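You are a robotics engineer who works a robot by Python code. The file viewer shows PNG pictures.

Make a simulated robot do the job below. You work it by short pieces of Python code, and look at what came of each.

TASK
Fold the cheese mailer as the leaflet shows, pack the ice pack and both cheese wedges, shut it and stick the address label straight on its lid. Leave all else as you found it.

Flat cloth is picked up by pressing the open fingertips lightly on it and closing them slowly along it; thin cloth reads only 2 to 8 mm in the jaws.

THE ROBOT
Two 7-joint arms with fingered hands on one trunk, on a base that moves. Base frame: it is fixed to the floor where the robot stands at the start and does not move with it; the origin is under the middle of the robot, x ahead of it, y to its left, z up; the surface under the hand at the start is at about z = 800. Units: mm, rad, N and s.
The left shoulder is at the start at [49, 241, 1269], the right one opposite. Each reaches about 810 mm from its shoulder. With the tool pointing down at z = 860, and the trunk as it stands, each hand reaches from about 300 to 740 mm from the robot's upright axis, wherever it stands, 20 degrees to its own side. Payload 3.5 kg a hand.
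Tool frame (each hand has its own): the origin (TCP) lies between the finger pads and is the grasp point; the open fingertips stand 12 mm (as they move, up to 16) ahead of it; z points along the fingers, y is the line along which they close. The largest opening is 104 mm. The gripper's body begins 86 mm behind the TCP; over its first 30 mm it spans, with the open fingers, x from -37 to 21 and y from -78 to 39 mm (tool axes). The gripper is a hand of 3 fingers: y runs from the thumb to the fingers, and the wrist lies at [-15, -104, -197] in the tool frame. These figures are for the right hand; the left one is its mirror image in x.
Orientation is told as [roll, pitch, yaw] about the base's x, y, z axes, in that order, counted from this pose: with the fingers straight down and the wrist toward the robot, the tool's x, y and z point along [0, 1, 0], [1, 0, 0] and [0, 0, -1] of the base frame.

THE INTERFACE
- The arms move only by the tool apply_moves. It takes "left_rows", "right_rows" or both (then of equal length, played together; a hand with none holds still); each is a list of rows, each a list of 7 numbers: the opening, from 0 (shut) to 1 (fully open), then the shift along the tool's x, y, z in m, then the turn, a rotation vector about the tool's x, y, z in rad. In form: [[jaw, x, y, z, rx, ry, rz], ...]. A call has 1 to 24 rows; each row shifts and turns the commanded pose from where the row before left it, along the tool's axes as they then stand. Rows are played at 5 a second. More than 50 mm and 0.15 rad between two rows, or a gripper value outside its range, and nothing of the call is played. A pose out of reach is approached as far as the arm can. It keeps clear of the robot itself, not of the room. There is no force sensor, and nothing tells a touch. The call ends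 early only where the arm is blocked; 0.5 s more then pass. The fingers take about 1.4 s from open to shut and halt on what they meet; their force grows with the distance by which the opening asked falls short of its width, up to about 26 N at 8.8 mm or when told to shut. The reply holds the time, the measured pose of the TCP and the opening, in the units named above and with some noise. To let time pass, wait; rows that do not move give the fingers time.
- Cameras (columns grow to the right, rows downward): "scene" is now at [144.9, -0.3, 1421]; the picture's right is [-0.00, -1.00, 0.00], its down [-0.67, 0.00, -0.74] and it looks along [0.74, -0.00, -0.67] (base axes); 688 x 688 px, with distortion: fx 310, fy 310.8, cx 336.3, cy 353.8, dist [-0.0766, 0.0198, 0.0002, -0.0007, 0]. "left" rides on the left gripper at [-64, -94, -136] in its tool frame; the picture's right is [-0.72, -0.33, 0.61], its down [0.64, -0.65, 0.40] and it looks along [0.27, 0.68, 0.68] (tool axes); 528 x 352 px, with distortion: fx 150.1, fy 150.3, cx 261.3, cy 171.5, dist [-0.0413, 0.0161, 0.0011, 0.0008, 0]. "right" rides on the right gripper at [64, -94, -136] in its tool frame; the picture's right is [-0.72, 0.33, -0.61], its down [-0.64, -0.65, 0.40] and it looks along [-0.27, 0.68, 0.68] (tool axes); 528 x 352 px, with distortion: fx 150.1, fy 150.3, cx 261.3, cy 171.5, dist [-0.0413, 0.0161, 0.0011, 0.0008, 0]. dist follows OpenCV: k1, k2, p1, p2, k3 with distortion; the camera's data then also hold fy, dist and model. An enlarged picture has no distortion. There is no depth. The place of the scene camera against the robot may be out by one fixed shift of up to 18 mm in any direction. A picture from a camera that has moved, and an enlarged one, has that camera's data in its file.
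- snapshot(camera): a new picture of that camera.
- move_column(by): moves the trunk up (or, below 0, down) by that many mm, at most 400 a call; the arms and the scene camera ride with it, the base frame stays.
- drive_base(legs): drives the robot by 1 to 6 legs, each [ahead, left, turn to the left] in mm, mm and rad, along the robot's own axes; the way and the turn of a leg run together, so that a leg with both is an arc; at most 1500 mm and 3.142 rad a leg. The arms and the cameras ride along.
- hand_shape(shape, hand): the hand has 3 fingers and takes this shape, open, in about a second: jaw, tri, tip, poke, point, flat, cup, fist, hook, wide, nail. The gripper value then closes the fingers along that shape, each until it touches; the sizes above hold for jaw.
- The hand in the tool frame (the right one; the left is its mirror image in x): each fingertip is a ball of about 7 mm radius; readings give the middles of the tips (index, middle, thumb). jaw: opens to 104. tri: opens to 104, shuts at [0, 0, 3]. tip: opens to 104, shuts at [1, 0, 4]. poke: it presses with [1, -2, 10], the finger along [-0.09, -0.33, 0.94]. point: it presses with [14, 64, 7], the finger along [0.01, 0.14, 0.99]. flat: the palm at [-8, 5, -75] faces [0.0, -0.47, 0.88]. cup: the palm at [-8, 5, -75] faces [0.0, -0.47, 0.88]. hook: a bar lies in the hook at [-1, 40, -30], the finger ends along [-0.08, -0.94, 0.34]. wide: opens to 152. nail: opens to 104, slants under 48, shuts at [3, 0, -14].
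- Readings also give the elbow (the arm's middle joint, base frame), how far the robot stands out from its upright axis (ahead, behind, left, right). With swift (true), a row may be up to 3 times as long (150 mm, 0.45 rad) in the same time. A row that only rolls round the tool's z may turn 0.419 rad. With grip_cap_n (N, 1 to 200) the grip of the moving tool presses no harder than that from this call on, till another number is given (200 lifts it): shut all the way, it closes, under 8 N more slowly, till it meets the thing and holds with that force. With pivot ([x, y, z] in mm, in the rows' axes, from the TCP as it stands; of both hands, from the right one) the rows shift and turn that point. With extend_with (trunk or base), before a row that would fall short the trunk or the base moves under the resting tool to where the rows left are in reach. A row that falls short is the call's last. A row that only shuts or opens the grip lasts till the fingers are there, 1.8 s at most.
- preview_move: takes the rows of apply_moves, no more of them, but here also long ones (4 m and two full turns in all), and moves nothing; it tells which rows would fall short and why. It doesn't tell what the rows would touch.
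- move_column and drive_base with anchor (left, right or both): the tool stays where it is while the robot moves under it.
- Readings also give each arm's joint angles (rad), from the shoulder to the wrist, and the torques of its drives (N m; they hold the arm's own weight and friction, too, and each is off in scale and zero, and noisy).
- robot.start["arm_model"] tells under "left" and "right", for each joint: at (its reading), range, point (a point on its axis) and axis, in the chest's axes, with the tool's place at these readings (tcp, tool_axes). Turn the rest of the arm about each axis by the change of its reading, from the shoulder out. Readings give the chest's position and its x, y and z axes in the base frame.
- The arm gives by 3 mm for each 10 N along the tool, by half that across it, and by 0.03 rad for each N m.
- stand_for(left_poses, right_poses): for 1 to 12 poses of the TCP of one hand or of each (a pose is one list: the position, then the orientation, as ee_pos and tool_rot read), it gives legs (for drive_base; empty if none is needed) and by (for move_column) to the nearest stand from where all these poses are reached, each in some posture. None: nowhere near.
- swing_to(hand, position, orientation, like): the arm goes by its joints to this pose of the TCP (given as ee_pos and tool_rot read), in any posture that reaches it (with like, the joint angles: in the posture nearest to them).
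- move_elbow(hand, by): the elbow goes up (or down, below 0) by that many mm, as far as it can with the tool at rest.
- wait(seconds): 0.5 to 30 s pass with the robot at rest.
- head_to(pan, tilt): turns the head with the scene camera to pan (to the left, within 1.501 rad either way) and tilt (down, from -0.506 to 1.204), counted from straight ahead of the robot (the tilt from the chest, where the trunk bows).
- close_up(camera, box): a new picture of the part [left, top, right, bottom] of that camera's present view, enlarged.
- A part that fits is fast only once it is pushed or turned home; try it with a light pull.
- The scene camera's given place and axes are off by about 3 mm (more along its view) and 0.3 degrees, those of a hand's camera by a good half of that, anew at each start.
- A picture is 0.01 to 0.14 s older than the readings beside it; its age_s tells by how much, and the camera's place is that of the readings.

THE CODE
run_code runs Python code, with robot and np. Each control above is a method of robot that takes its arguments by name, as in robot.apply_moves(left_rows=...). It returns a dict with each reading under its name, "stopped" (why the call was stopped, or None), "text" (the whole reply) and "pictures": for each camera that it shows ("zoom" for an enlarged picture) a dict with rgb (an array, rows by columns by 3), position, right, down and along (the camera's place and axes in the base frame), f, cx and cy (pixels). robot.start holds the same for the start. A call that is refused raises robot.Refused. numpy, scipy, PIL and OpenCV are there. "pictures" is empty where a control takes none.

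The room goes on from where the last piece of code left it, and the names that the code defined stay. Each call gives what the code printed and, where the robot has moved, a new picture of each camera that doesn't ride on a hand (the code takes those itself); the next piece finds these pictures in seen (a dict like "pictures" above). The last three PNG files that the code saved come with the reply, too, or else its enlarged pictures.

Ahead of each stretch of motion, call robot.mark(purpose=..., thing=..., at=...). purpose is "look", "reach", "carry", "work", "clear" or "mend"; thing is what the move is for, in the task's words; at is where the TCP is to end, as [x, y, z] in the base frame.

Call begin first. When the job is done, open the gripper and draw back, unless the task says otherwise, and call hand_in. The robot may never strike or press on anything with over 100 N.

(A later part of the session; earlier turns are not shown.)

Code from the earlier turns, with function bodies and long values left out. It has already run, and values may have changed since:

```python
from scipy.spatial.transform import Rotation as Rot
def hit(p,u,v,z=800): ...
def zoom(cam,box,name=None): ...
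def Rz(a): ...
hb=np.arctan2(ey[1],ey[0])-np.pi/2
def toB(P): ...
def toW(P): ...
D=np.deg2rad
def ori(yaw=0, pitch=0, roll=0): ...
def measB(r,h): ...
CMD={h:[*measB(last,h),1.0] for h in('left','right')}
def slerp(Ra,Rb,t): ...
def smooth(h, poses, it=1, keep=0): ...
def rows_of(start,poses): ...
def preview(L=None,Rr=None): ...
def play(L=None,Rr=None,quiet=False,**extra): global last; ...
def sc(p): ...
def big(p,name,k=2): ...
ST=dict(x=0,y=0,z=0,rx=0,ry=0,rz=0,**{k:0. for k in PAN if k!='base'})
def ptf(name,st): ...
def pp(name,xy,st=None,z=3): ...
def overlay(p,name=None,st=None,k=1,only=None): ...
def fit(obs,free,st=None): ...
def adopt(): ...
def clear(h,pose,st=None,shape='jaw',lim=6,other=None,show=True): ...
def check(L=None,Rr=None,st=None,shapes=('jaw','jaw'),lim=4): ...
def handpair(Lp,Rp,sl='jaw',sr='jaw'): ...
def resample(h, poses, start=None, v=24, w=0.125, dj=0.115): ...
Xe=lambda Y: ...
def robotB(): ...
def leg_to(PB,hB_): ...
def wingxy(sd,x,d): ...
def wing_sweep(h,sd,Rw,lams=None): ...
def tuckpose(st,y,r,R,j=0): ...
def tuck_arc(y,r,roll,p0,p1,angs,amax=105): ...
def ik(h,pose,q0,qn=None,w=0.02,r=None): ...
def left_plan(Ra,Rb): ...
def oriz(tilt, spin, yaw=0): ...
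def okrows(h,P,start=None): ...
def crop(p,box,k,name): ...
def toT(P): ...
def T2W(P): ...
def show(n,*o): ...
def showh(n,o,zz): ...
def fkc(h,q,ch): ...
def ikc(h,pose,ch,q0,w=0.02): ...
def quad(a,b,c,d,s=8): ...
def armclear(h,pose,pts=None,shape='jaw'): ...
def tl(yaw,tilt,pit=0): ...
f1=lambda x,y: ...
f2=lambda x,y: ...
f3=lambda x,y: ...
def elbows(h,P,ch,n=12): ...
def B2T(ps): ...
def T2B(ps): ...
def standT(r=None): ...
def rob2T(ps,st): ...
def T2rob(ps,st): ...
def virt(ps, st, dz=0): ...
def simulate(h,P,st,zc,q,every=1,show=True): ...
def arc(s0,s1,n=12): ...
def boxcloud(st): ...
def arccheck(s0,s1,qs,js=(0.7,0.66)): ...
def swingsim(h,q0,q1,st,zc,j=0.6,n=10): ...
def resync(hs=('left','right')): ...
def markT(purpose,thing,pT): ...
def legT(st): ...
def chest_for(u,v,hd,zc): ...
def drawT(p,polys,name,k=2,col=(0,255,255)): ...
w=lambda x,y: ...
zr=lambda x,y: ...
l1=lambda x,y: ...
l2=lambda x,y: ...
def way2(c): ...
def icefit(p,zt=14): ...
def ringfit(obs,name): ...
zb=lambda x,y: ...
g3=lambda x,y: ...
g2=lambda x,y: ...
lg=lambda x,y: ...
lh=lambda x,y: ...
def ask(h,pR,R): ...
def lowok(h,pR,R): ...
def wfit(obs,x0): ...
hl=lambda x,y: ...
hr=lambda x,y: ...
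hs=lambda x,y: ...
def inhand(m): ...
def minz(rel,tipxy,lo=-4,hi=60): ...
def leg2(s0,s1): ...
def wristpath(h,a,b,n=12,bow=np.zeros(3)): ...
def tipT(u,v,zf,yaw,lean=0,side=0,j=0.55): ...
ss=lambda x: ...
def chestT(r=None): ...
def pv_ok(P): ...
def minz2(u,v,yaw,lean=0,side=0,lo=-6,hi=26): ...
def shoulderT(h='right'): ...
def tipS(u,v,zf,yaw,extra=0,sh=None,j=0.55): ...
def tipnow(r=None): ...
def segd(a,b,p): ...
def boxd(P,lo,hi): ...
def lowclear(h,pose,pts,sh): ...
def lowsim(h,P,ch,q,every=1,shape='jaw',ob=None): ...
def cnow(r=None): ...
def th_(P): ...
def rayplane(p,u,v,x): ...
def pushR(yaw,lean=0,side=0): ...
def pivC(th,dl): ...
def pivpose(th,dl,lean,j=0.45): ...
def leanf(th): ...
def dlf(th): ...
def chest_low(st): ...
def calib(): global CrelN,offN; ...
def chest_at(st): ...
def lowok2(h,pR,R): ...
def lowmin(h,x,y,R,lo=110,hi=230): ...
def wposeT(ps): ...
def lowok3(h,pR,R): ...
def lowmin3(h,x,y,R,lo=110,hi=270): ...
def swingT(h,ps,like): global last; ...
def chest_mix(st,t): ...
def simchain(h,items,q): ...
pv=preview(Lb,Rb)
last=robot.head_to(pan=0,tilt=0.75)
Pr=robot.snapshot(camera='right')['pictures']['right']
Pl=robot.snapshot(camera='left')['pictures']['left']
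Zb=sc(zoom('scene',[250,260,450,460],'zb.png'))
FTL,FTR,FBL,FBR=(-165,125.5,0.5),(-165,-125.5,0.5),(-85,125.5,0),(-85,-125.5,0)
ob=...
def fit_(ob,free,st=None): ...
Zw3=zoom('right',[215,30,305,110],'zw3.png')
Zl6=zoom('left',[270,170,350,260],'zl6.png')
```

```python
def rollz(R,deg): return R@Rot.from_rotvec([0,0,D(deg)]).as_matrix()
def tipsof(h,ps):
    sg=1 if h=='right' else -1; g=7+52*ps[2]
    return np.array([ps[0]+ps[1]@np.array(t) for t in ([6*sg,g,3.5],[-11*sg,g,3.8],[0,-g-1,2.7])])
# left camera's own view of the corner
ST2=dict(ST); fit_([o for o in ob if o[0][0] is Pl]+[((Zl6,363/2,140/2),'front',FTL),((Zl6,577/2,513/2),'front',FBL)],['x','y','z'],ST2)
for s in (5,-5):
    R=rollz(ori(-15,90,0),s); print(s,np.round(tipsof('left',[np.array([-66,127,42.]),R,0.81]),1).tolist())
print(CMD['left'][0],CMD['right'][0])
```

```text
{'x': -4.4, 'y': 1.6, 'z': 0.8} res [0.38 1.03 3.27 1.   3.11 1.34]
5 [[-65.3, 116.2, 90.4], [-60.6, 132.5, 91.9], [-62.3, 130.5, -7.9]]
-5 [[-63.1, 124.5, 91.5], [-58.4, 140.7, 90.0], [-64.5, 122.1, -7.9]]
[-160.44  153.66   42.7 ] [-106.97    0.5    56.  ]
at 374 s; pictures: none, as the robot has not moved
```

```python
RLt=rollz(ori(-15,90,0),-5); pLt=np.array([-69,129.5,43.])
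Lb=resample('left',[[pLt-RLt[:,2]*40,RLt,1.0],[pLt,RLt,1.0]],v=16)+[[pLt,RLt,j] for j in (0.89,0.78,0.70,0.70)]
def lidball(phi,r,gap=0):
    st=dict(ST); st['lid']=phi
    Rp,t=ptf('lid',st); return pp('lid',(167+r,0,-7-gap),st)
def foldpose(phi,r,pitch,y,j,gap=0,yaw=0):
    R=ori(yaw,pitch,0); c=lidball(phi,r,gap)+np.array([0,y,0]); return [c-R@np.array([-2.5,7+52*j,3.6]),R,j]
pre=foldpose(ST['lid'],150,2,50,0.85,gap=10); print(pre[0])
Rb=resample('right',smooth('right',[[np.array([-103,2,100.]),ori(0,12,0),0.42],[np.array([-85,15,215.]),ori(0,10,0),0.6],[np.array([-35,35,312.]),ori(0,6,0),0.85],[np.array([pre[0][0],50,312.]),ori(0,2,0),0.85],pre],it=1),v=36)
print(len(Lb),len(Rb)); check(Lb,Rb,lim=12); print(preview(Lb,Rb)[:40])
phis=np.linspace(ST['lid'],86.5,15)
FP=[foldpose(p,np.interp(p,[-5,30,86.5],[150,140,122]),np.interp(p,[-5,86.5],[2,28]),50,np.interp(p,[-5,40,86.5],[0.85,0.85,0.85])) for p in phis]
sts=[dict(ST,lid=p,tuck=60 if p<84 else 45) for p in phis]
for p,f,s in zip(phis,FP,sts): print(round(p),np.round(f[0]),end=' '); clear('right',f,s,lim=10,other=(Lb[-1][0],Lb[-1][1],0.8))
```

```text
[ 69.61  52.5  232.45]
10 11
11 rows {'l:flange-table': (-109.9, 3), 'l:cam-table': (-72.4, 0), 'l:ttip-table': (-23.5, 0), 'l:thumb-table': (-23.5, 0), 'l:palm-table': (-20.6, 3), 'l:thumb-base': (-7.8, 8), 'l:thumb-sideL': (-7.7, 8), 'l:ttip-base': (-6.9, 8), 'l:thumb-feL': (-4.7, 8), 'l:index-topL': (-4.6, 8), 'l:itip-topL': (-4.5, 8), 'l:ttip-sideL': (-4.3, 8), 'l:thumb-front': (-4.2, 8), 'r:thumb-tuck': (-4.1, 10), 'l:index-sideL': (-3.5, 8), 'l:ttip-feL': (-2.6, 8), 'l:itip-sideL': (-2.5, 8), 'l:itip-inL': (-2.5, 8), 'r:mtip-tuck': (-2.2, 7), 'l:ttip-inL': (-2.2, 8), 'r:itip-tuck': (-1.8, 7), 'l:thumb-inL': (-1.7, 8), 'l:index-inL': (-1.2, 8), 'l:index-front':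 (-0.3, 8), 'l:index-feL': (0.2, 8), 'l:itip-feL': (0.6, 8), 'r:index-tuck': (2.3, 7), 'r:middle-tuck': (2.7, 7), 'r:index-lid': (5.0, 10), 'l:mtip-sideL': (5.6, 8), 'l:mtip-topL': (6.6, 8), 'l:middle-sideL': (7.4, 8), 'l:middle-topL': (8.3, 8), 'l:ttip-front': (8.8, 8), 'r:mtip-lid': (9.5, 9), 'r:middle-lid': (9.5, 10), 'r:itip-front': (9.9, 0), 'l:mtip-feL': (9.9, 8), 'r:itip-lid': (10.0, 9), 'r:mtip-front': (10.1, 0), 'l:middle-feL': (11.7, 8), 'l:hands': (122.6, 1)}
11 rows: every row is in reach
left fingertips at the last pose, as now bent (base frame): [[613.0, -821.0, 901.0], [614.0, -804.0, 901.0], [613.0, -826.0, 783.0]]
right fingertips at the last pose, as now bent (base frame): [[788.0, -833.0, 1029.0], [793.0, -849.0, 1029.0], [742.0, -856.0, 1029.0]]
every row is in reach
left fingertips at
-5 [ 60.  52. 234.] {'index-tuck': -4.2, 'index-lid': -4.0, 'middle-lid': -0.5, 'mtip-lid': 0.1, 'itip-lid': 0.1, 'middle-tuck': 0.2, 'thumb-tuck': 2.9, 'itip-tuck': 8.7, 'mtip-tuck': 9.1, 'hands': 158.7}
1 [ 43.  52. 232.] {'index-lid': -3.7, 'index-tuck': -3.1, 'mtip-lid': 0.1, 'itip-lid': 0.1, 'middle-lid': 0.2, 'middle-tuck': 1.5, 'thumb-tuck': 2.8, 'hands': 149.4}
8 [ 26.  52. 228.] {'index-lid': -2.5, 'index-tuck': -1.5, 'mtip-lid': 0.1, 'itip-lid': 0.1, 'middle-lid': 0.6, 'thumb-tuck': 3.1, 'middle-tuck': 3.1, 'hands': 139.9}
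14 [ 10.  52. 223.] {'index-lid': -1.0, 'index-tuck': -0.7, 'mtip-lid': 0.0, 'itip-lid': 0.1, 'thumb-tuck': 0.6, 'middle-lid': 1.1, 'middle-tuck': 5.1, 'hands': 130.4}
21 [ -6.  52. 216.] {'thumb-tuck': -1.6, 'mtip-lid': -0.0, 'itip-lid': 0.1, 'index-lid': 0.3, 'index-tuck': 0.8, 'middle-lid': 1.5, 'middle-tuck': 7.1, 'hands': 121.1}
28 [-20.  52. 207.] {'thumb-tuck': -3.5, 'mtip-lid': -0.0, 'itip-lid': 0.1, 'index-lid': 1.5, 'middle-lid': 2.0, 'index-tuck': 2.8, 'middle-tuck': 9.2, 'hands': 112.1}
34 [-33.  52. 196.] {'thumb-tuck': -5.3, 'mtip-lid': -0.1, 'itip-lid': 0.1, 'index-lid': 1.9, 'middle-lid': 2.4, 'index-tuck': 5.1, 'hands': 103.6}
41 [-45.  52. 184.] {'thumb-tuck': -6.5, 'mtip-lid': -0.1, 'itip-lid': 0.1, 'index-lid': 2.4, 'middle-lid': 2.8, 'index-tuck': 7.5, 'hands': 95.7}
47 [-55.  52. 171.] {'thumb-tuck': -7.1, 'mtip-lid': -0.1, 'itip-lid': 0.1, 'index-lid': 2.8, 'middle-lid': 3.2, 'hands': 88.0}
54 [-64.  52. 157.] {'thumb-tuck': -8.2, 'mtip-lid': -0.2, 'itip-lid': 0.1, 'index-lid': 3.2, 'middle-lid': 3.6, 'ttip-tuck': 6.3, 'hands': 80.8}
60 [-71.  52. 143.] {'thumb-tuck': -7.2, 'ttip-tuck': -0.5, 'mtip-lid': -0.2, 'itip-lid': 0.1, 'index-lid': 3.5, 'middle-lid': 3.9, 'hands': 74.7}
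67 [-76.  52. 127.] {'ttip-tuck': -7.0, 'thumb-tuck': -5.3, 'mtip-lid': -0.2, 'itip-lid': 0.1, 'index-lid': 3.9, 'middle-lid': 4.2, 'hands': 70.5}
73 [-79.  52. 112.] {'ttip-tuck': -4.4, 'mtip-lid': -0.2, 'itip-lid': 0.1, 'thumb-tuck': 0.8, 'index-lid': 4.2, 'middle-lid': 4.5, 'hands': 68.7}
80 [-81.  52.  96.] {'mtip-lid': -0.3, 'itip-lid': 0.1, 'ttip-tuck': 1.6, 'index-lid': 4.5, 'middle-lid': 4.8, 'thumb-tuck': 6.7, 'hands': 65.3}
86 [-81.  52.  81.] {'ttip-tuck': -7.3, 'thumb-tuck': -3.9, 'mtip-lid': -0.3, 'itip-lid': 0.1, 'index-lid': 4.7, 'middle-lid': 5.0, 'hands': 60.3}
at 374 s; pictures: scene
```

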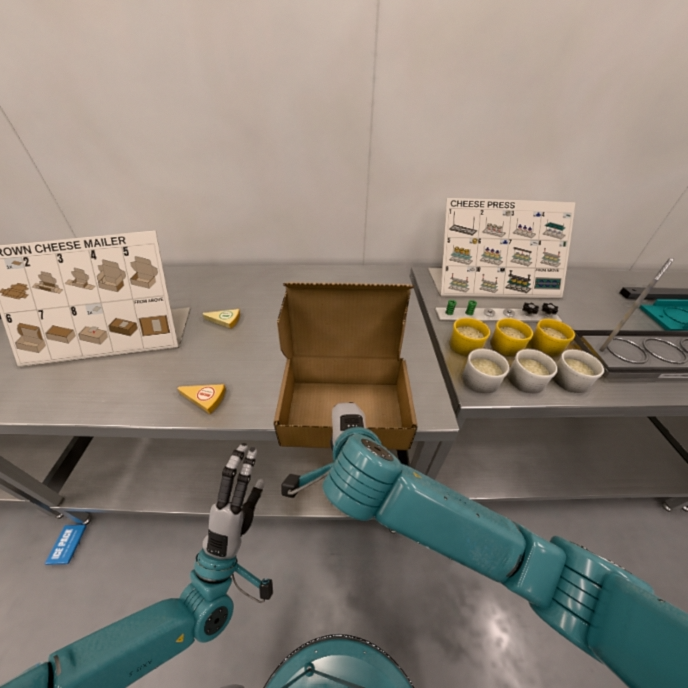

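```python
def tuckclear(ps,st):
    o=clear('right',ps,st,lim=40,show=False)
    return round(min([v for k,v in o.items() if k.split('-')[1] in('tuck','wingL','wingR','front') and k.split('-')[0] in ('thumb','ttip','palm','flange','cam')]+[40]),0), round(min(v for k,v in o.items() if k.split('-')[0] in ('index','middle')),0)
for p in (-5,10,25,40,55,70,80,86.5):
    r=np.interp(p,[-5,30,86.5],[152,146,128]); s=dict(ST,lid=p,tuck=60 if p<84 else 45)
    print(p,[(pt,tuckclear(foldpose(p,r,pt,50,1.0),s)) for pt in (-10,0,10,20,30,45)])
```

```text
-5 [(-10, (15.0, -2.0)), (0, (11.0, -4.0)), (10, (14.0, -7.0)), (20, (1.0, -8.0)), (30, (-10.0, -9.0)), (45, (11.0, -9.0))]
10 [(-10, (14.0, 1.0)), (0, (14.0, -2.0)), (10, (10.0, -4.0)), (20, (11.0, -7.0)), (30, (5.0, -8.0)), (45, (-10.0, -9.0))]
25 [(-10, (17.0, 3.0)), (0, (13.0, 2.0)), (10, (12.0, -0.0)), (20, (11.0, -3.0)), (30, (8.0, -7.0)), (45, (2.0, -8.0))]
40 [(-10, (22.0, 4.0)), (0, (16.0, 3.0)), (10, (12.0, 2.0)), (20, (10.0, 1.0)), (30, (10.0, -3.0)), (45, (6.0, -8.0))]
55 [(-10, (40.0, 5.0)), (0, (24.0, 4.0)), (10, (13.0, 4.0)), (20, (10.0, 3.0)), (30, (7.0, 2.0)), (45, (7.0, -4.0))]
70 [(-10, (40, 5.0)), (0, (40, 5.0)), (10, (27.0, 4.0)), (20, (13.0, 4.0)), (30, (8.0, 3.0)), (45, (4.0, 2.0))]
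80 [(-10, (40, 6.0)), (0, (40, 5.0)), (10, (40, 5.0)), (20, (24.0, 4.0)), (30, (10.0, 4.0)), (45, (3.0, 3.0))]
86.5 [(-10, (40, 6.0)), (0, (40, 6.0)), (10, (33.0, 5.0)), (20, (14.0, 5.0)), (30, (1.0, 4.0)), (45, (-4.0, 3.0))]
at 374 s; pictures: none, as the robot has not moved
```

```python
pre=foldpose(ST['lid'],152,0,50,1.0,gap=13)
Rb=resample('right',smooth('right',[[np.array([-103,2,100.]),ori(0,12,0),0.45],[np.array([-100,15,240.]),ori(0,8,0),0.7],[np.array([-65,30,322.]),ori(0,4,0),0.95],[np.array([pre[0][0]+3,52,322.]),ori(0,0,0),1.0],[pre[0]+[0,0,40],pre[1],1.0],pre],it=1),v=36)
o={}
for i,x in enumerate(Rb):
    for k,v in clear('right',x,lim=9,show=False).items(): o[k]=min(o.get(k,99),v)
print(len(Rb),o); assert min(o.values())>3
pv=preview(Lb,Rb); assert 'every row' in pv[:40]
markT("mend","cheese mailer",B2T(pre)[0]); play(Lb,Rb,grip_cap_n=26)
print(last['left_fingertips'])
Pr=robot.snapshot(camera='right')['pictures']['right']; overlay(Pr,'r.png',k=2)
Zl6=zoom('left',[200,110,400,300],'zl6.png'); big(Zl6,'zl6.png',2)
Zb=sc(zoom('scene',[230,250,450,470],'zb.png'))
```

```text
12 {'mtip-tuck': 5.1, 'itip-tuck': 5.5, 'index-lid': 6.9, 'index-tuck': 7.0, 'thumb-tuck': 1.4}
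Traceback (most recent call last):
  File "code295", line 7, in <module>
    print(len(Rb),o); assert min(o.values())>3
                             ^^^^^^^^^^^^^^^^^
AssertionError
at 374 s; pictures: none, as the robot has not moved
```

```python
pre=foldpose(ST['lid'],154,0,50,1.0,gap=9.5)
Rb=resample('right',smooth('right',[[np.array([-103,2,100.]),ori(0,12,0),0.45],[np.array([-100,15,245.]),ori(0,8,0),0.7],[np.array([-65,30,330.]),ori(0,4,0),0.95],[np.array([pre[0][0],52,330.]),ori(0,0,0),1.0],[pre[0]+[0,0,40],pre[1],1.0],pre],it=1),v=36)
o={}
for i,x in enumerate(Rb):
    for k,v in clear('right',x,lim=9,show=False).items(): o[k]=min(o.get(k,99),v)
print(len(Rb),o); assert min(o.values())>2.5
pv=preview(Lb,Rb); assert 'every row' in pv[:40]
markT("mend","cheese mailer",B2T(pre)[0]); play(Lb,Rb,grip_cap_n=26)
print(last['left_fingertips'])
Pr=robot.snapshot(camera='right')['pictures']['right']; overlay(Pr,'r.png',k=2)
Zl6=zoom('left',[200,110,400,300],'zl6.png'); big(Zl6,'zl6.png',2)
Zb=sc(zoom('scene',[230,250,450,470],'zb.png'))
```

```text
13 {'mtip-front': 7.7, 'itip-front': 7.5, 'index-lid': 4.7, 'middle-lid': 8.6, 'index-tuck': 5.0, 'thumb-tuck': 5.0}
13 rows: right hand would fall short: row 7, 8 (row 7: the arm would meet the robot's body; short by 15.0 mm and 0.017 rad; another posture of the arm reaches the last pose; with extend_with the robot looks for a place from which the rows are in reach)
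left fingertips at the last pose, as now bent (base frame): [[613.0, -821.0, 901.0], [614.0, -804.0, 901.0], [613.0, -826.0, 783.0]]
right fingertips at the last pose, as now bent (base frame): [[780.0, -836.0, 1034.0], [786.0, -852.0, 1034.0], [734.0, -859.0, 1035.0]]
Traceback (most recent call last):
  File "code296", line 8, in <module>
    pv=preview(Lb,Rb); assert 'every row' in pv[:40]
                              ^^^^^^^^^^^^^^^^^^^^^^
AssertionError
at 374 s; pictures: scene
```

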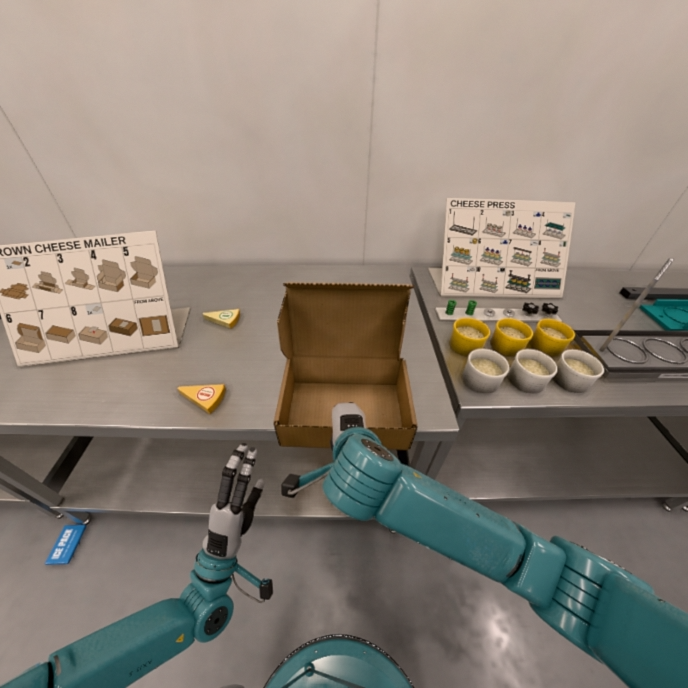

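```python
def pvq(L=None,Rr=None):
    kw={}
    n=max(len(L or []),len(Rr or []))
    for h,P in (('left',L),('right',Rr)):
        if P: kw[h+'_rows']=rows_of(CMD[h],list(P)+[P[-1]]*(n-len(P)))[:24]
    return robot.preview_move(**kw)['text'].split('\n')[0]
def worst(h,P,st=None,lim=9,skip=('table',)):
    o={}
    for i,x in enumerate(P):
        for k,v in clear(h,x,st[i] if isinstance(st,list) else st,lim=lim,show=False).items():
            if k.split('-')[-1] not in skip: o[k]=min(o.get(k,99),v)
    return o
for ym,zt,pt in ((0,315,10),(-20,315,10),(20,305,18),(0,305,18)):
    Rb=resample('right',smooth('right',[[np.array([-99,2,100.]),ori(0,12,0),0.45],[np.array([-85,ym,225.]),ori(0,pt,0),0.75],[np.array([-50,ym,zt]),ori(0,pt,0),1.0],[np.array([pre[0][0],35,zt]),ori(0,5,0),1.0],[pre[0]+[0,0,30],pre[1],1.0],pre],it=1),v=34)
    print(ym,zt,pt,len(Rb),worst('right',Rb),pvq(Lb,Rb)[:90])
```

```text
0 315 10 12 {'index-tuck': 5.0, 'middle-tuck': 5.6, 'mtip-tuck': -0.4, 'itip-tuck': 0.1, 'index-lid': 4.7, 'middle-lid': 8.6, 'thumb-tuck': 5.0} every row is in reach
-20 315 10 13 {'mtip-front': 8.3, 'mtip-tuck': 5.2, 'itip-tuck': 5.6, 'index-lid': 4.7, 'middle-lid': 8.6, 'index-tuck': 5.0, 'thumb-tuck': 5.0} every row is in reach
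20 305 18 12 {'itip-front': 9.0, 'index-tuck': 5.0, 'middle-tuck': 5.6, 'mtip-tuck': 0.5, 'itip-tuck': 0.9, 'index-lid': 4.7, 'middle-lid': 8.6, 'thumb-tuck': 5.0} every row is in reach
0 305 18 12 {'index-tuck': 4.3, 'middle-tuck': 4.2, 'mtip-tuck': -1.4, 'itip-tuck': -1.0, 'index-lid': 4.7, 'middle-lid': 8.6, 'thumb-tuck': 5.0} every row is in reach
at 374 s; pictures: scene
```

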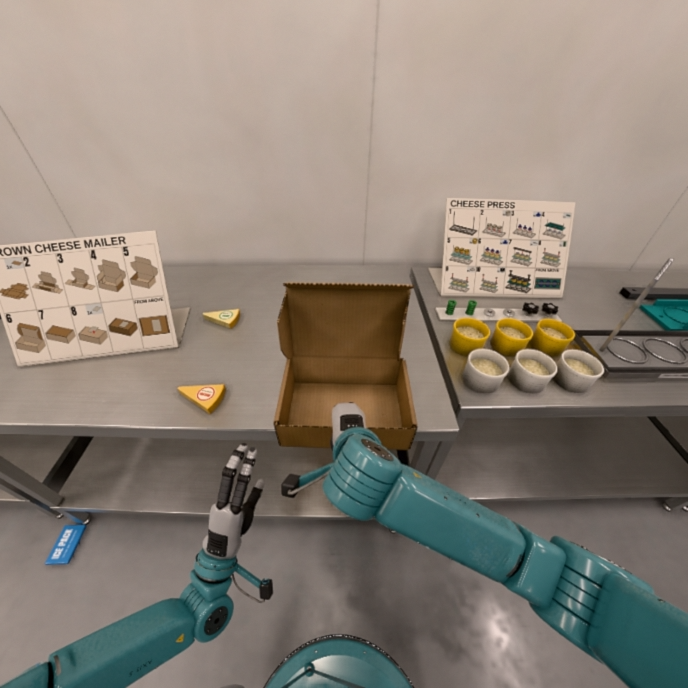

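```python
Rb=resample('right',smooth('right',[[np.array([-99,2,100.]),ori(0,12,0),0.45],[np.array([-92,5,225.]),ori(0,18,0),0.75],[np.array([-70,10,305.]),ori(0,18,0),1.0],[np.array([pre[0][0],35,310.]),ori(0,6,0),1.0],[pre[0]+[0,0,30],pre[1],1.0],pre],it=1),v=34)
o=worst('right',Rb); t=pvq(Lb,Rb); print(len(Rb),o,t); assert min(o.values())>3 and 'every' in t
markT("mend","cheese mailer",B2T(pre)[0]); play(Lb,Rb,grip_cap_n=26)
print(last['left_fingertips'])
Pr=robot.snapshot(camera='right')['pictures']['right']; overlay(Pr,'r.png',k=2)
Zl6=zoom('left',[200,110,400,300],'zl6.png'); big(Zl6,'zl6.png',2)
Zb=sc(zoom('scene',[230,250,450,470],'zb.png'))
```

```text
12 {'index-tuck': 5.0, 'middle-tuck': 8.4, 'mtip-tuck': 3.3, 'itip-tuck': 3.7, 'index-lid': 4.7, 'middle-lid': 8.6, 'thumb-tuck': 5.0} every row is in reach
left tcp [-68.35 129.36  43.6 ] err [ 0.65 -0.14  0.6 ] rot err deg [ 0.05 -0.14  0.22] gap 72.0 q [ 0.43  0.33 -1.1   1.01 -2.2  -1.38  2.84]
right tcp [ 60.62  53.13 240.  ] err [-1.21  0.63  1.73] rot err deg [-0.4  -0.06  0.05] gap 102.3 q [ 1.56 -0.12 -1.13  0.94  0.64 -1.48  0.96]
[[-5.5, 43.4, 5.7], [10.8, 43.0, 4.6], [-0.2, -44.0, 3.1]]
at 377 s; pictures: scene, r.png, zl6.png, zb.png
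```

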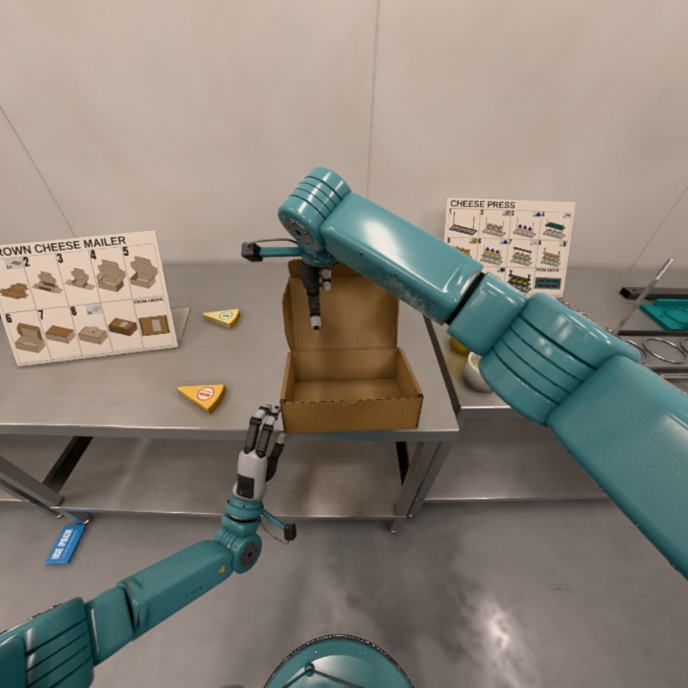

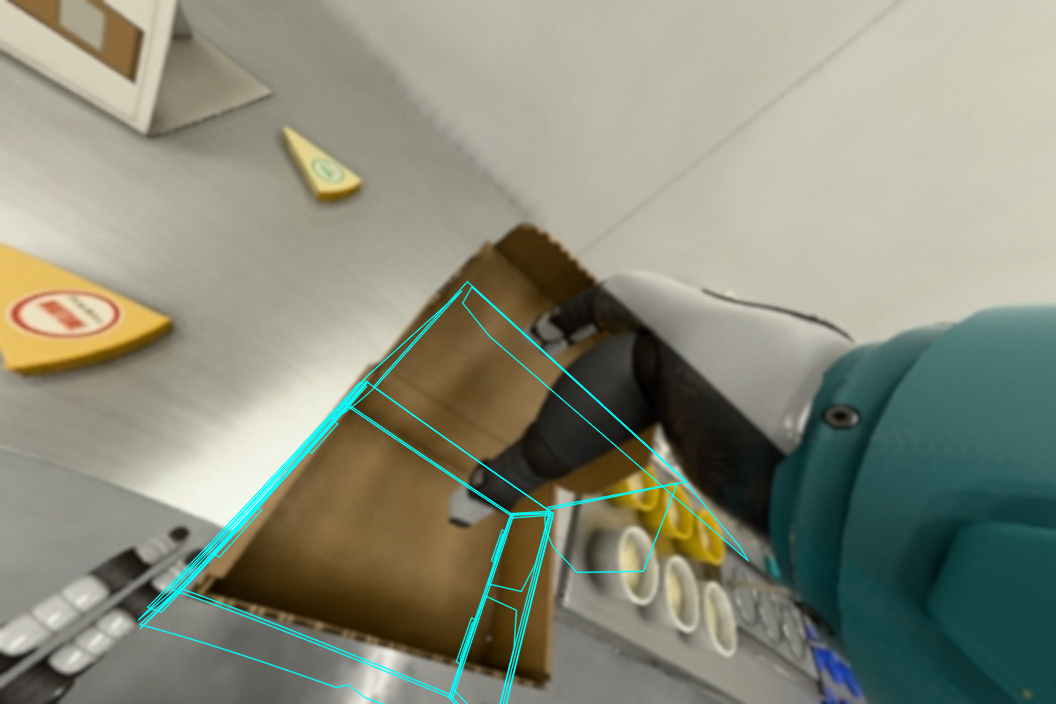

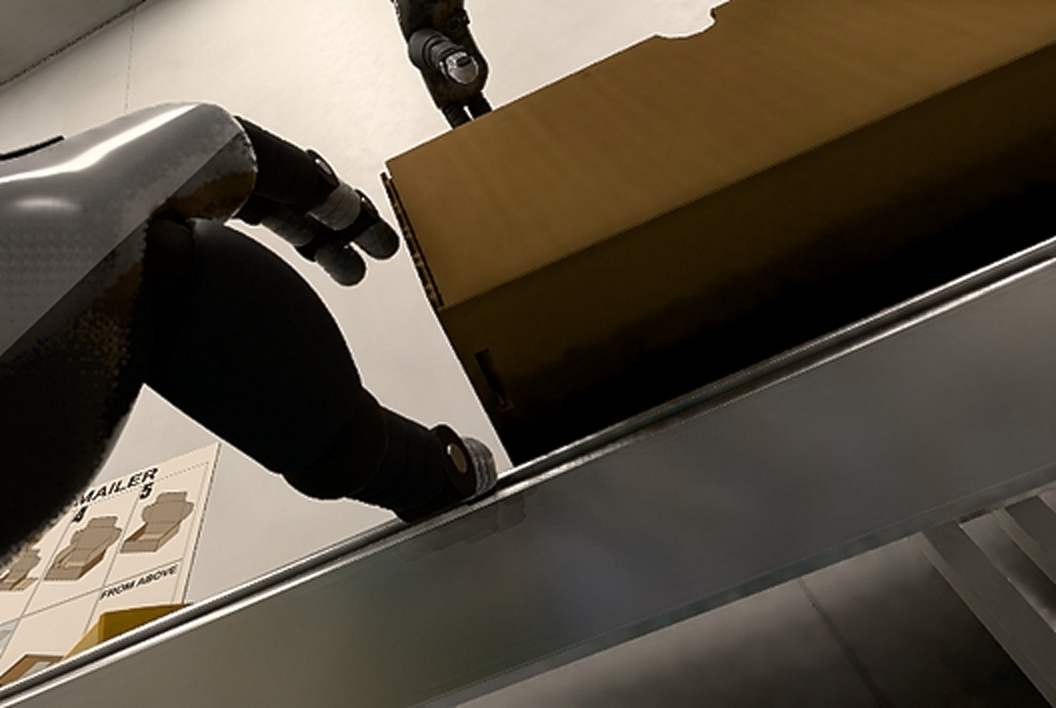

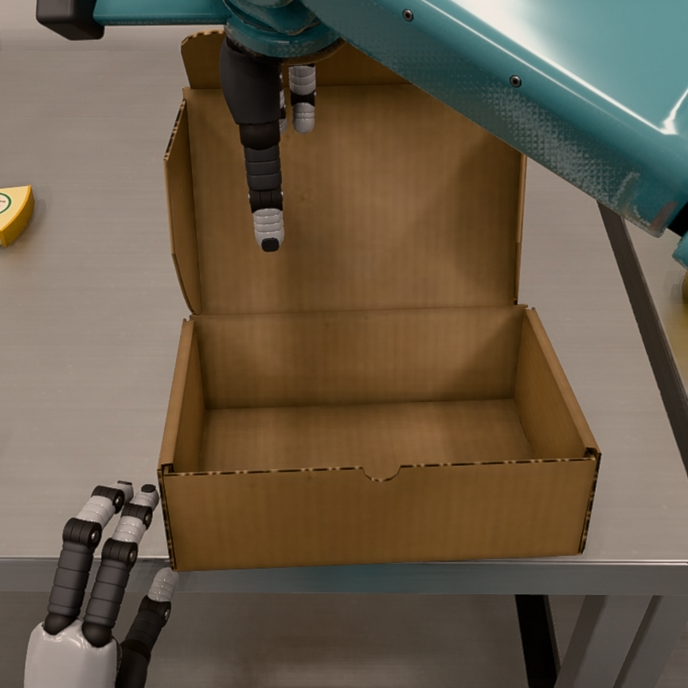

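```python
Pl=robot.snapshot(camera='left')['pictures']['left']
ST['ry']=20; ST['z']=28; ST['x']=10
ob=[((Zb,163,473),'front',FTL),((Zb,594,459),'front',FTR),((Zb,178,569),'front',FBL),((Zb,580,554),'front',FBR),
    ((Zb,186,89),'lid',(331,117,1.5)),((Zb,201,315),'lid',(167,117,3)),((Zb,517,305),'lid',(167,-117,3)),
    ((Zl6,387/2,162/2),'front',FTL),((Zl6,441/2,309/2),'front',FBL),
    ((Pr,244,121.5),'lid',(331,117,1.5)),((Pr,103,296),'front',FTL),((Pr,272,343),'front',FTR),
    ((Zb,183,45),'tuck',(392,113,1.5)),((Zb,194,34),'tuck',(407,98,1.5))]
fit_(ob,['x','y','z','rx','ry','rz','lid','tuck'])
overlay(Zb,'zb.png'); overlay(Pr,'r.png',k=2)
m=measB(last,'right'); clear('right',[m[0],m[1],1.0],lim=20); m=measB(last,'left'); clear('left',[m[0],m[1],0.7],lim=20)
print(pp('base',(85,129,0)),pp('base',(85,-129,0)))
```

```text
{'x': 13.8, 'y': -5.4, 'z': 19.7, 'rx': 0.5, 'ry': 12.1, 'rz': 4.9, 'lid': -4.4, 'tuck': 54.8} res [0.39 0.9  1.15 2.43 1.97 1.06 1.21 2.52 1.83 1.29 1.7  3.37 3.12 3.81]
{'middle-tuck': -6.9, 'index-tuck': 4.0}
{'flange-table': -109.7, 'cam-table': -67.7, 'palm-table': -20.2, 'ttip-table': -7.1, 'thumb-table': -7.1, 'itip-sideL': 1.0, 'index-sideL': 2.9, 'itip-feL': 4.5, 'index-feL': 6.4, 'itip-front': 7.1, 'index-front': 7.9, 'itip-inL': 7.9, 'index-inL': 10.5, 'mtip-sideL': 16.8, 'middle-sideL': 18.9}
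[ 85.8  130.27   3.02] [ 107.48 -126.81    0.85]
at 377 s; pictures: zb.png, r.png
```

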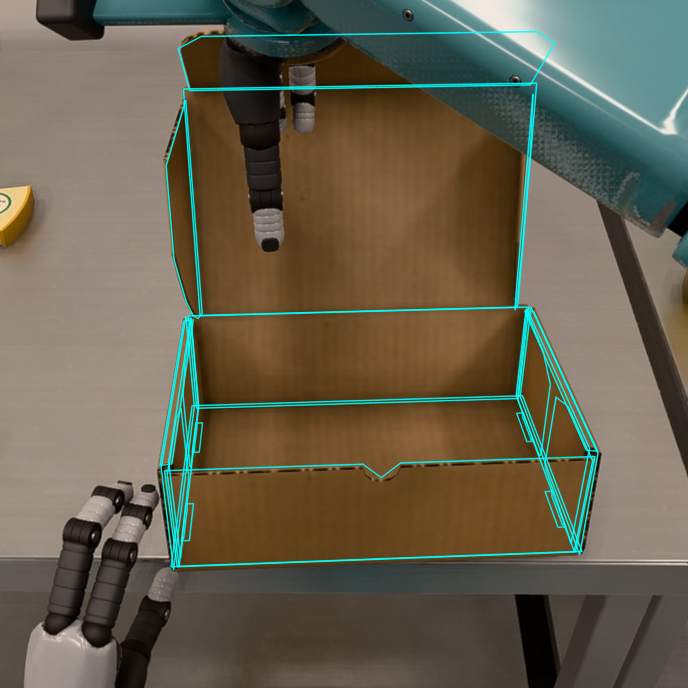

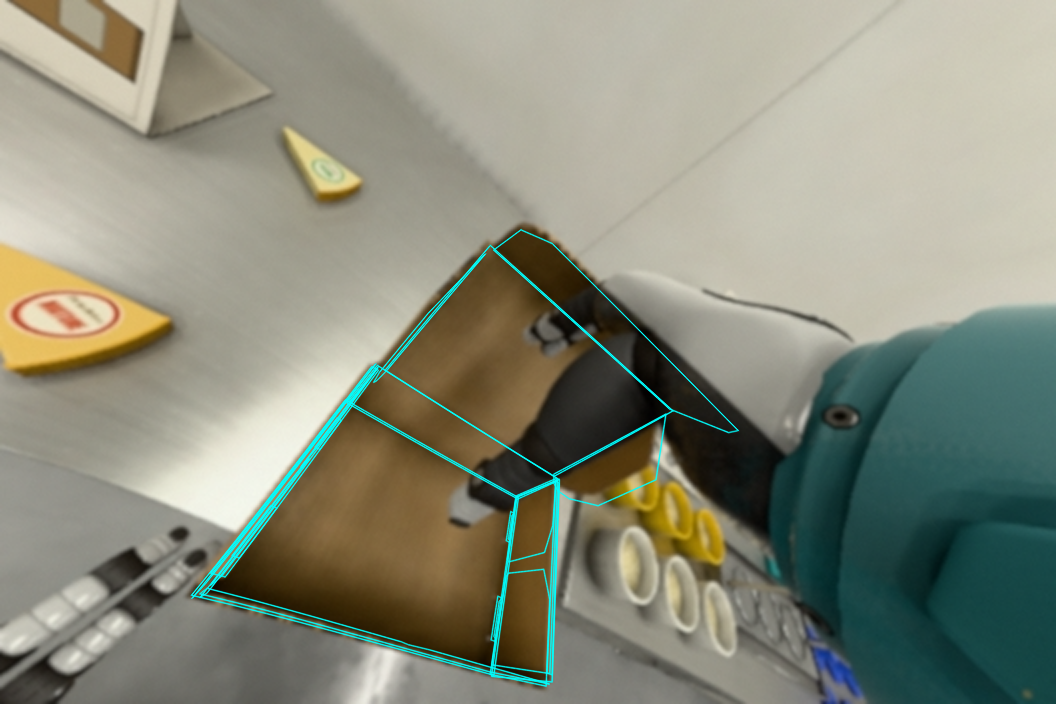

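```python
cr=CMD['right']; cl=CMD['left']
Rb=[[cr[0]+np.array([-d,-d*0.3,d*0.15]),cr[1],1.0] for d in (8,18,30,42,54,66,80,95)]
Lb=[[cl[0]+np.array([-d,d*0.4,0]),cl[1],j] for d,j in ((8,0.81),(16,0.92),(22,1.0))]
print(pvq(Lb,Rb)); markT("mend","cheese mailer",B2T(Rb[-1])[0]); play(Lb,Rb)
Pr=robot.snapshot(camera='right')['pictures']['right']; big(Pr,'r.png',2)
Zl6=zoom('left',[200,110,400,300],'zl6.png'); big(Zl6,'zl6.png',2)
Zb=sc(zoom('scene',[230,250,450,470],'zb.png'))
```

```text
every row is in reach
left tcp [-90.45 139.7   43.5 ] err [0.55 1.4  0.5 ] rot err deg [-0.07 -0.16  0.1 ] gap 103.3 q [ 0.37  0.39 -1.1   1.1  -2.2  -1.39  2.81]
right tcp [-33.68  22.79 253.3 ] err [-0.52 -1.21  0.78] rot err deg [-0.34 -0.17 -0.01] gap 102.3 q [ 1.56  0.13 -1.24  1.58  0.77 -1.74  1.27]
at 379 s; pictures: scene, r.png, zl6.png, zb.png
```

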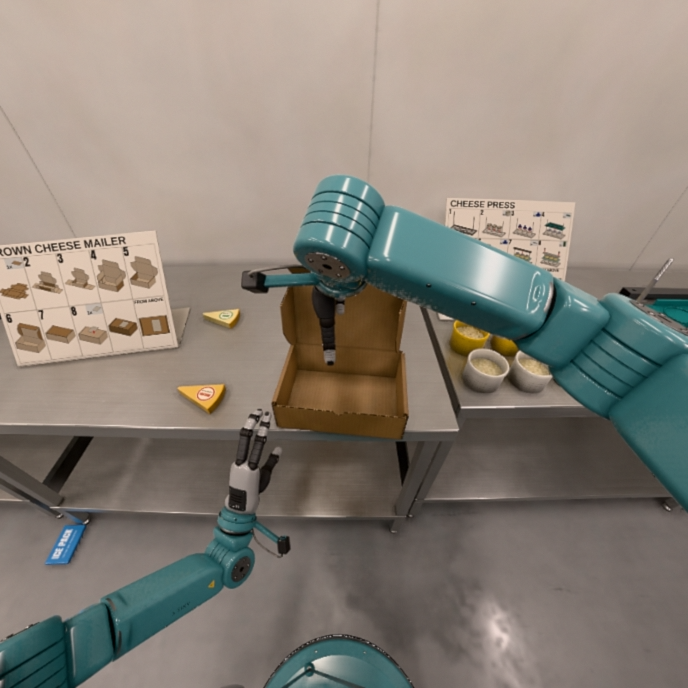

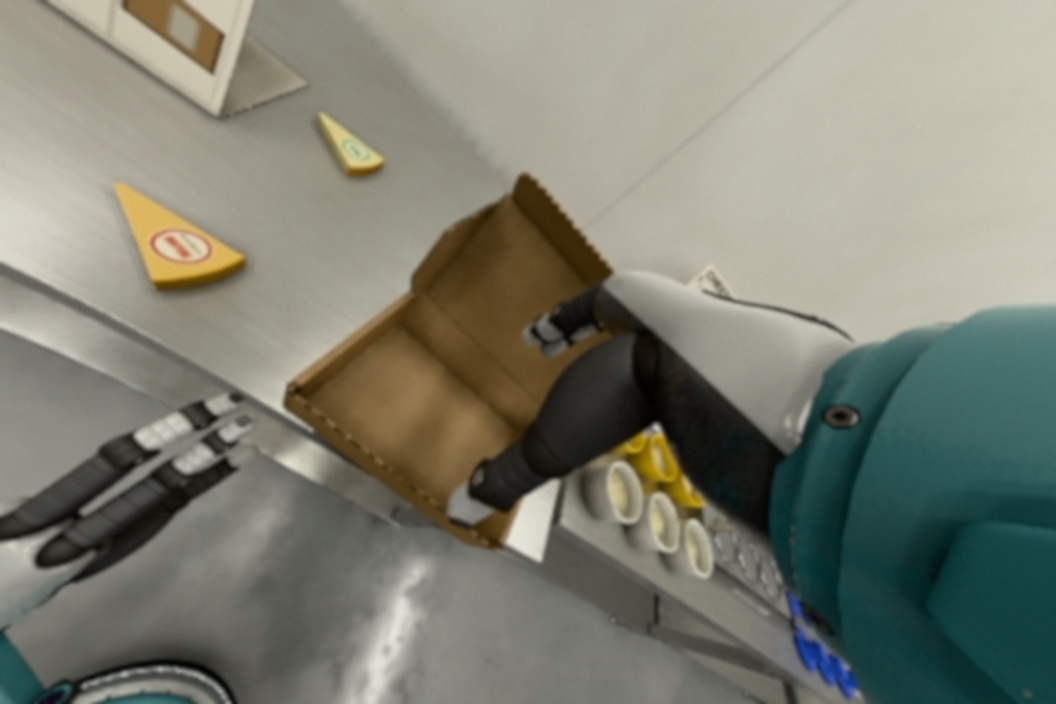

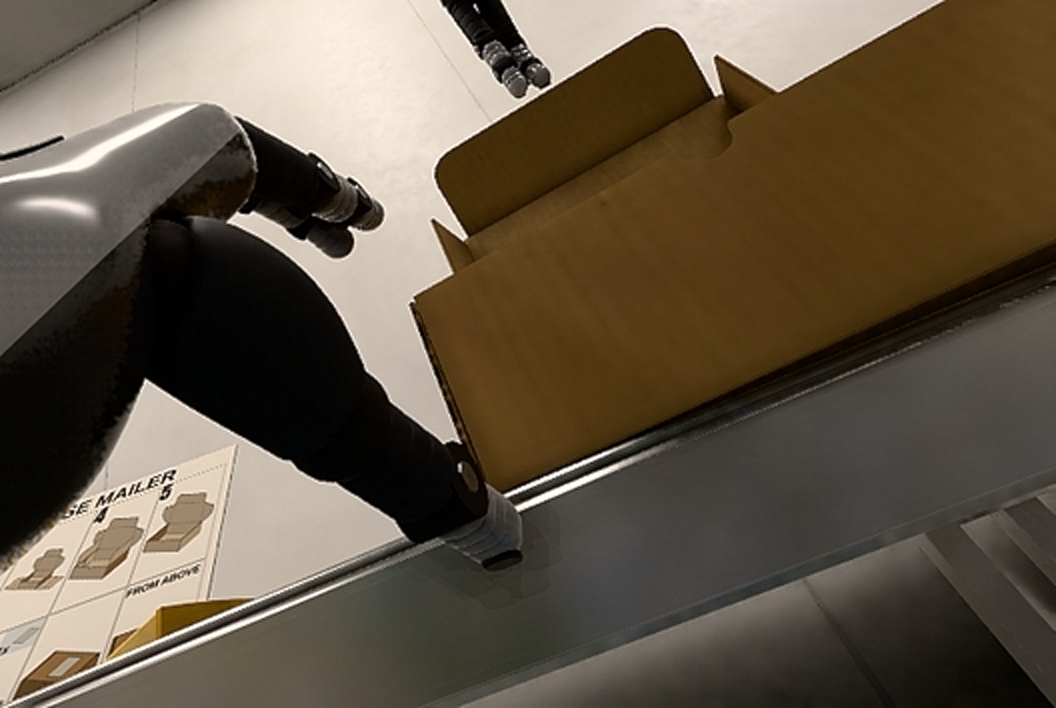

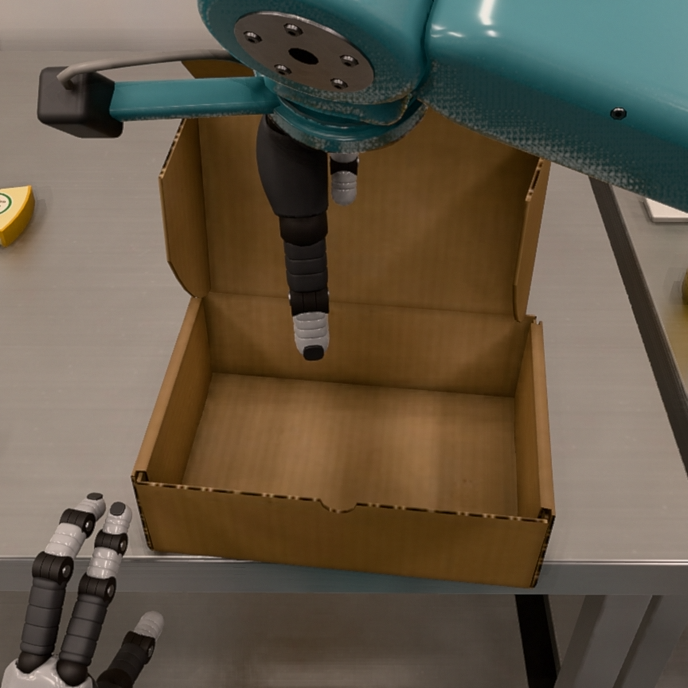

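```python
ST.update(ry=0,rx=0,z=0,x=30,y=0,rz=-5)
ob=[((Zb,138,482),'front',FTL),((Zb,548,522),'front',FTR),((Zb,155,551),'front',FBL),((Zb,530,586),'front',FBR),
    ((Zb,211,292),'lid',(167,117,3)),((Zb,525,317),'lid',(167,-117,3)),
    ((Zl6,415/2,296/2),'front',FTL),((Zl6,467/2,240/2),'lid',(331,117,1.5)),((Zl6,722/2,95/2),'lid',(331,-117,1.5)),
    ((Pr,255,97),'lid',(331,117,1.5)),((Pr,146,196),'front',FTL),
    ((Zl6,437/2,168/2),'tuck',(395,111,1.5)),((Pr,262,86.5),'tuck',(403,104,1.5))]
fit_(ob,['x','y','rz','lid','tuck','front']); adopt(); print('box at',toT(toW(np.zeros(3))),np.degrees(hb-0.364))
overlay(Zb,'zb.png'); overlay(Pr,'r.png',k=2); overlay(Zl6,'zl6.png',k=2)
print(CMD['left'][0],CMD['right'][0])
```

```text
{'x': 35.5, 'y': 4.0, 'rz': -4.5, 'lid': -4.4, 'tuck': 51.8, 'front': 85.3} res [1.17 1.31 2.05 0.44 1.15 1.07 4.78 1.3  1.57 4.79 2.62 5.79 3.64]
box at [   93.68 -1089.61     0.  ] -5.73488158083696
[-136.74  123.82   43.  ] [-70.03  14.46 252.52]
at 379 s; pictures: zb.png, r.png, zl6.png
```

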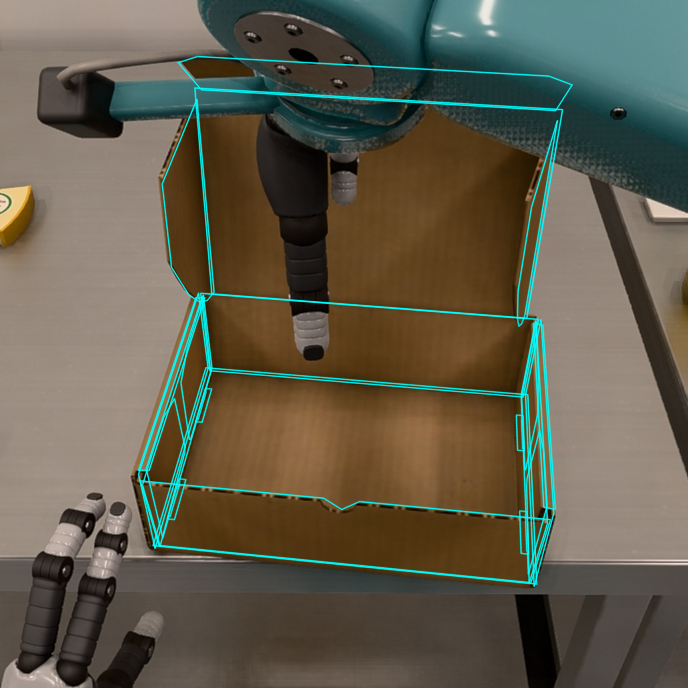

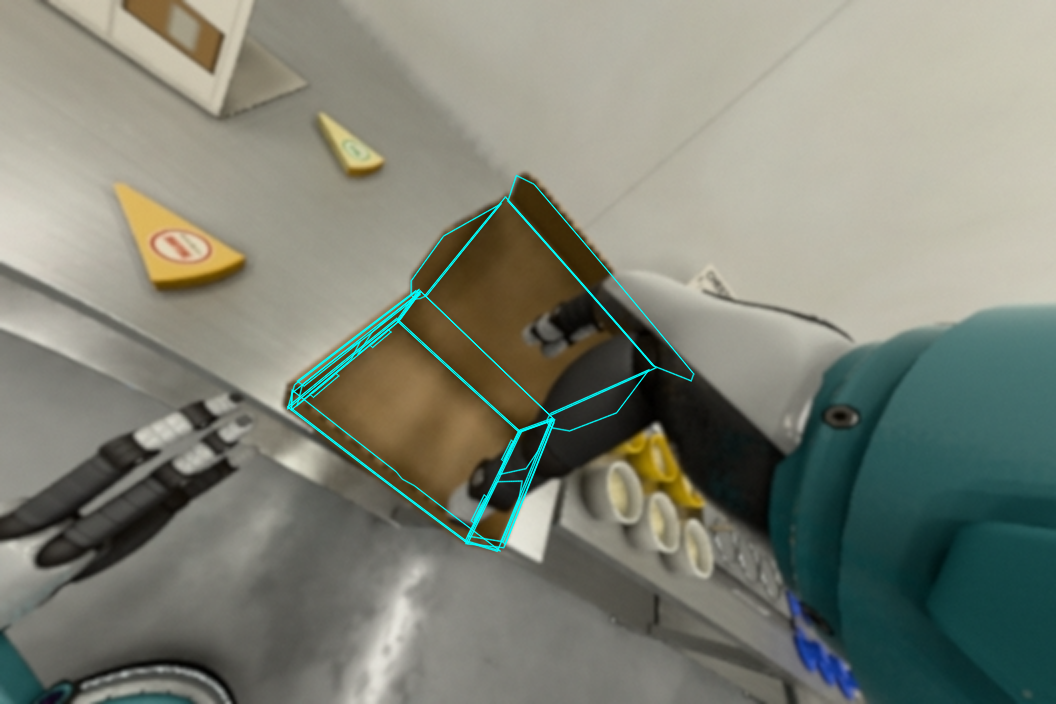

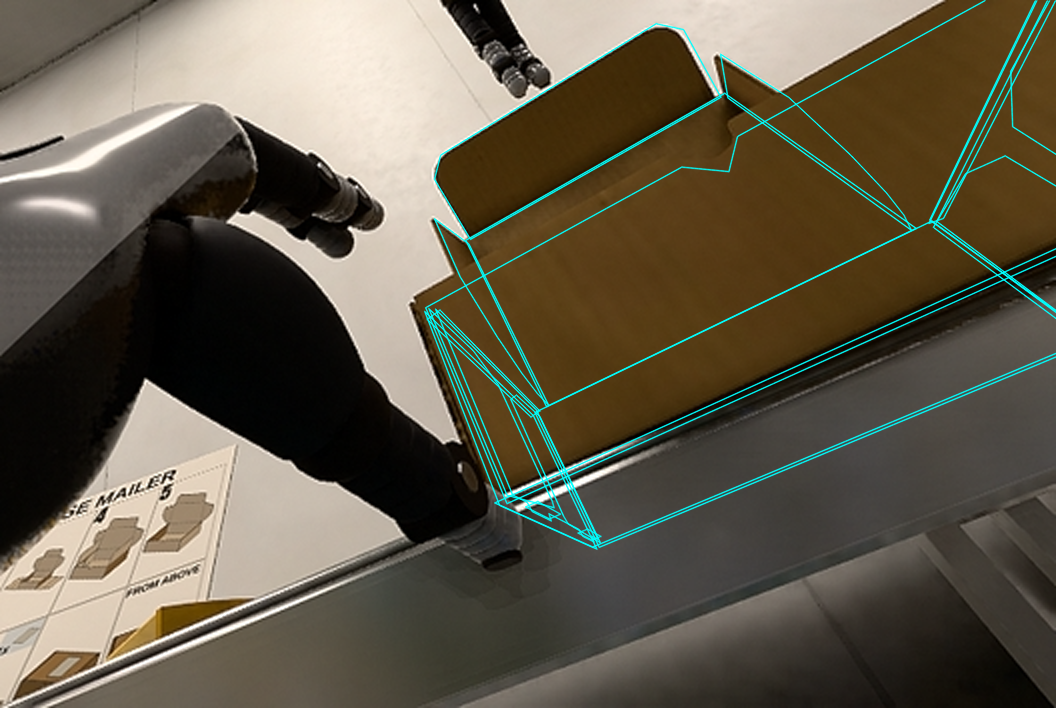

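```python
def dense(h,P,start=None,k=4):
    prev=start or CMD[h]; out=[]
    for x in P:
        for t in np.linspace(0,1,k+1)[1:]: out.append([prev[0]+(x[0]-prev[0])*t,slerp(prev[1],x[1],t),prev[2]+(x[2]-prev[2])*t])
        prev=x
    return out
Rp_=ori(0,4,0); g=[np.array([-88.5,34,58.]),Rp_,0.38]
Rb=resample('right',[[np.array([-90,30,130.]),Rp_,0.45],g],v=32)
print(worst('right',dense('right',Rb),lim=12))
Rb+=[[g[0],Rp_,j] for j in (0.26,0.14,0.02,0.0)]
# goal: box frame moved to T(56,-1092,0.3)
Rg_=Rz(D(0.3)); gT=[np.array([56,-1092,0.])+Rg_@g[0],Rg_@Rp_,0.0]
Rb+=resample('right',[T2B(gT)],start=Rb[-1],v=11)+[T2B(gT)]
Lb=resample('left',[T2B([np.array([-78,-945,43.]),RLt,1.0])],v=14)
print(len(Rb),pvq(Lb,Rb),min(handpair(Lb[min(i,len(Lb)-1)],x)[0] for i,x in enumerate(Rb)))
markT("mend","cheese mailer",gT[0]); play(Lb,Rb)
Pr=robot.snapshot(camera='right')['pictures']['right']
Zl6=zoom('left',[230,110,430,300],'zl6.png')
Zb=sc(zoom('scene',[230,250,450,470],'zb.png'))
c=toB(T2W(np.array([56,-1092,0.]))); ST.update(x=c[0],y=c[1],rz=0.3-np.degrees(hb-0.364)); adopt()
overlay(Zb,'zb.png'); overlay(Pr,'r.png',k=2); overlay(Zl6,'zl6.png',k=2)
```

```text
{}
17 every row is in reach 68.1
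left tcp [-185.56  127.38   43.6 ] err [-0.29  0.65  0.6 ] rot err deg [ 0.03 -0.01  0.16] gap 103.3 q [ 0.26  0.47 -1.1   1.26 -2.21 -1.43  2.72]
right tcp [-130.05   17.29   58.2 ] err [-1.22 -1.07  0.2 ] rot err deg [-0.09 -0.25  0.15] gap 6.4 q [ 1.23  0.18 -1.57  1.72  0.38 -1.54  1.56]
at 384 s; pictures: scene, zb.png, r.png, zl6.png
```

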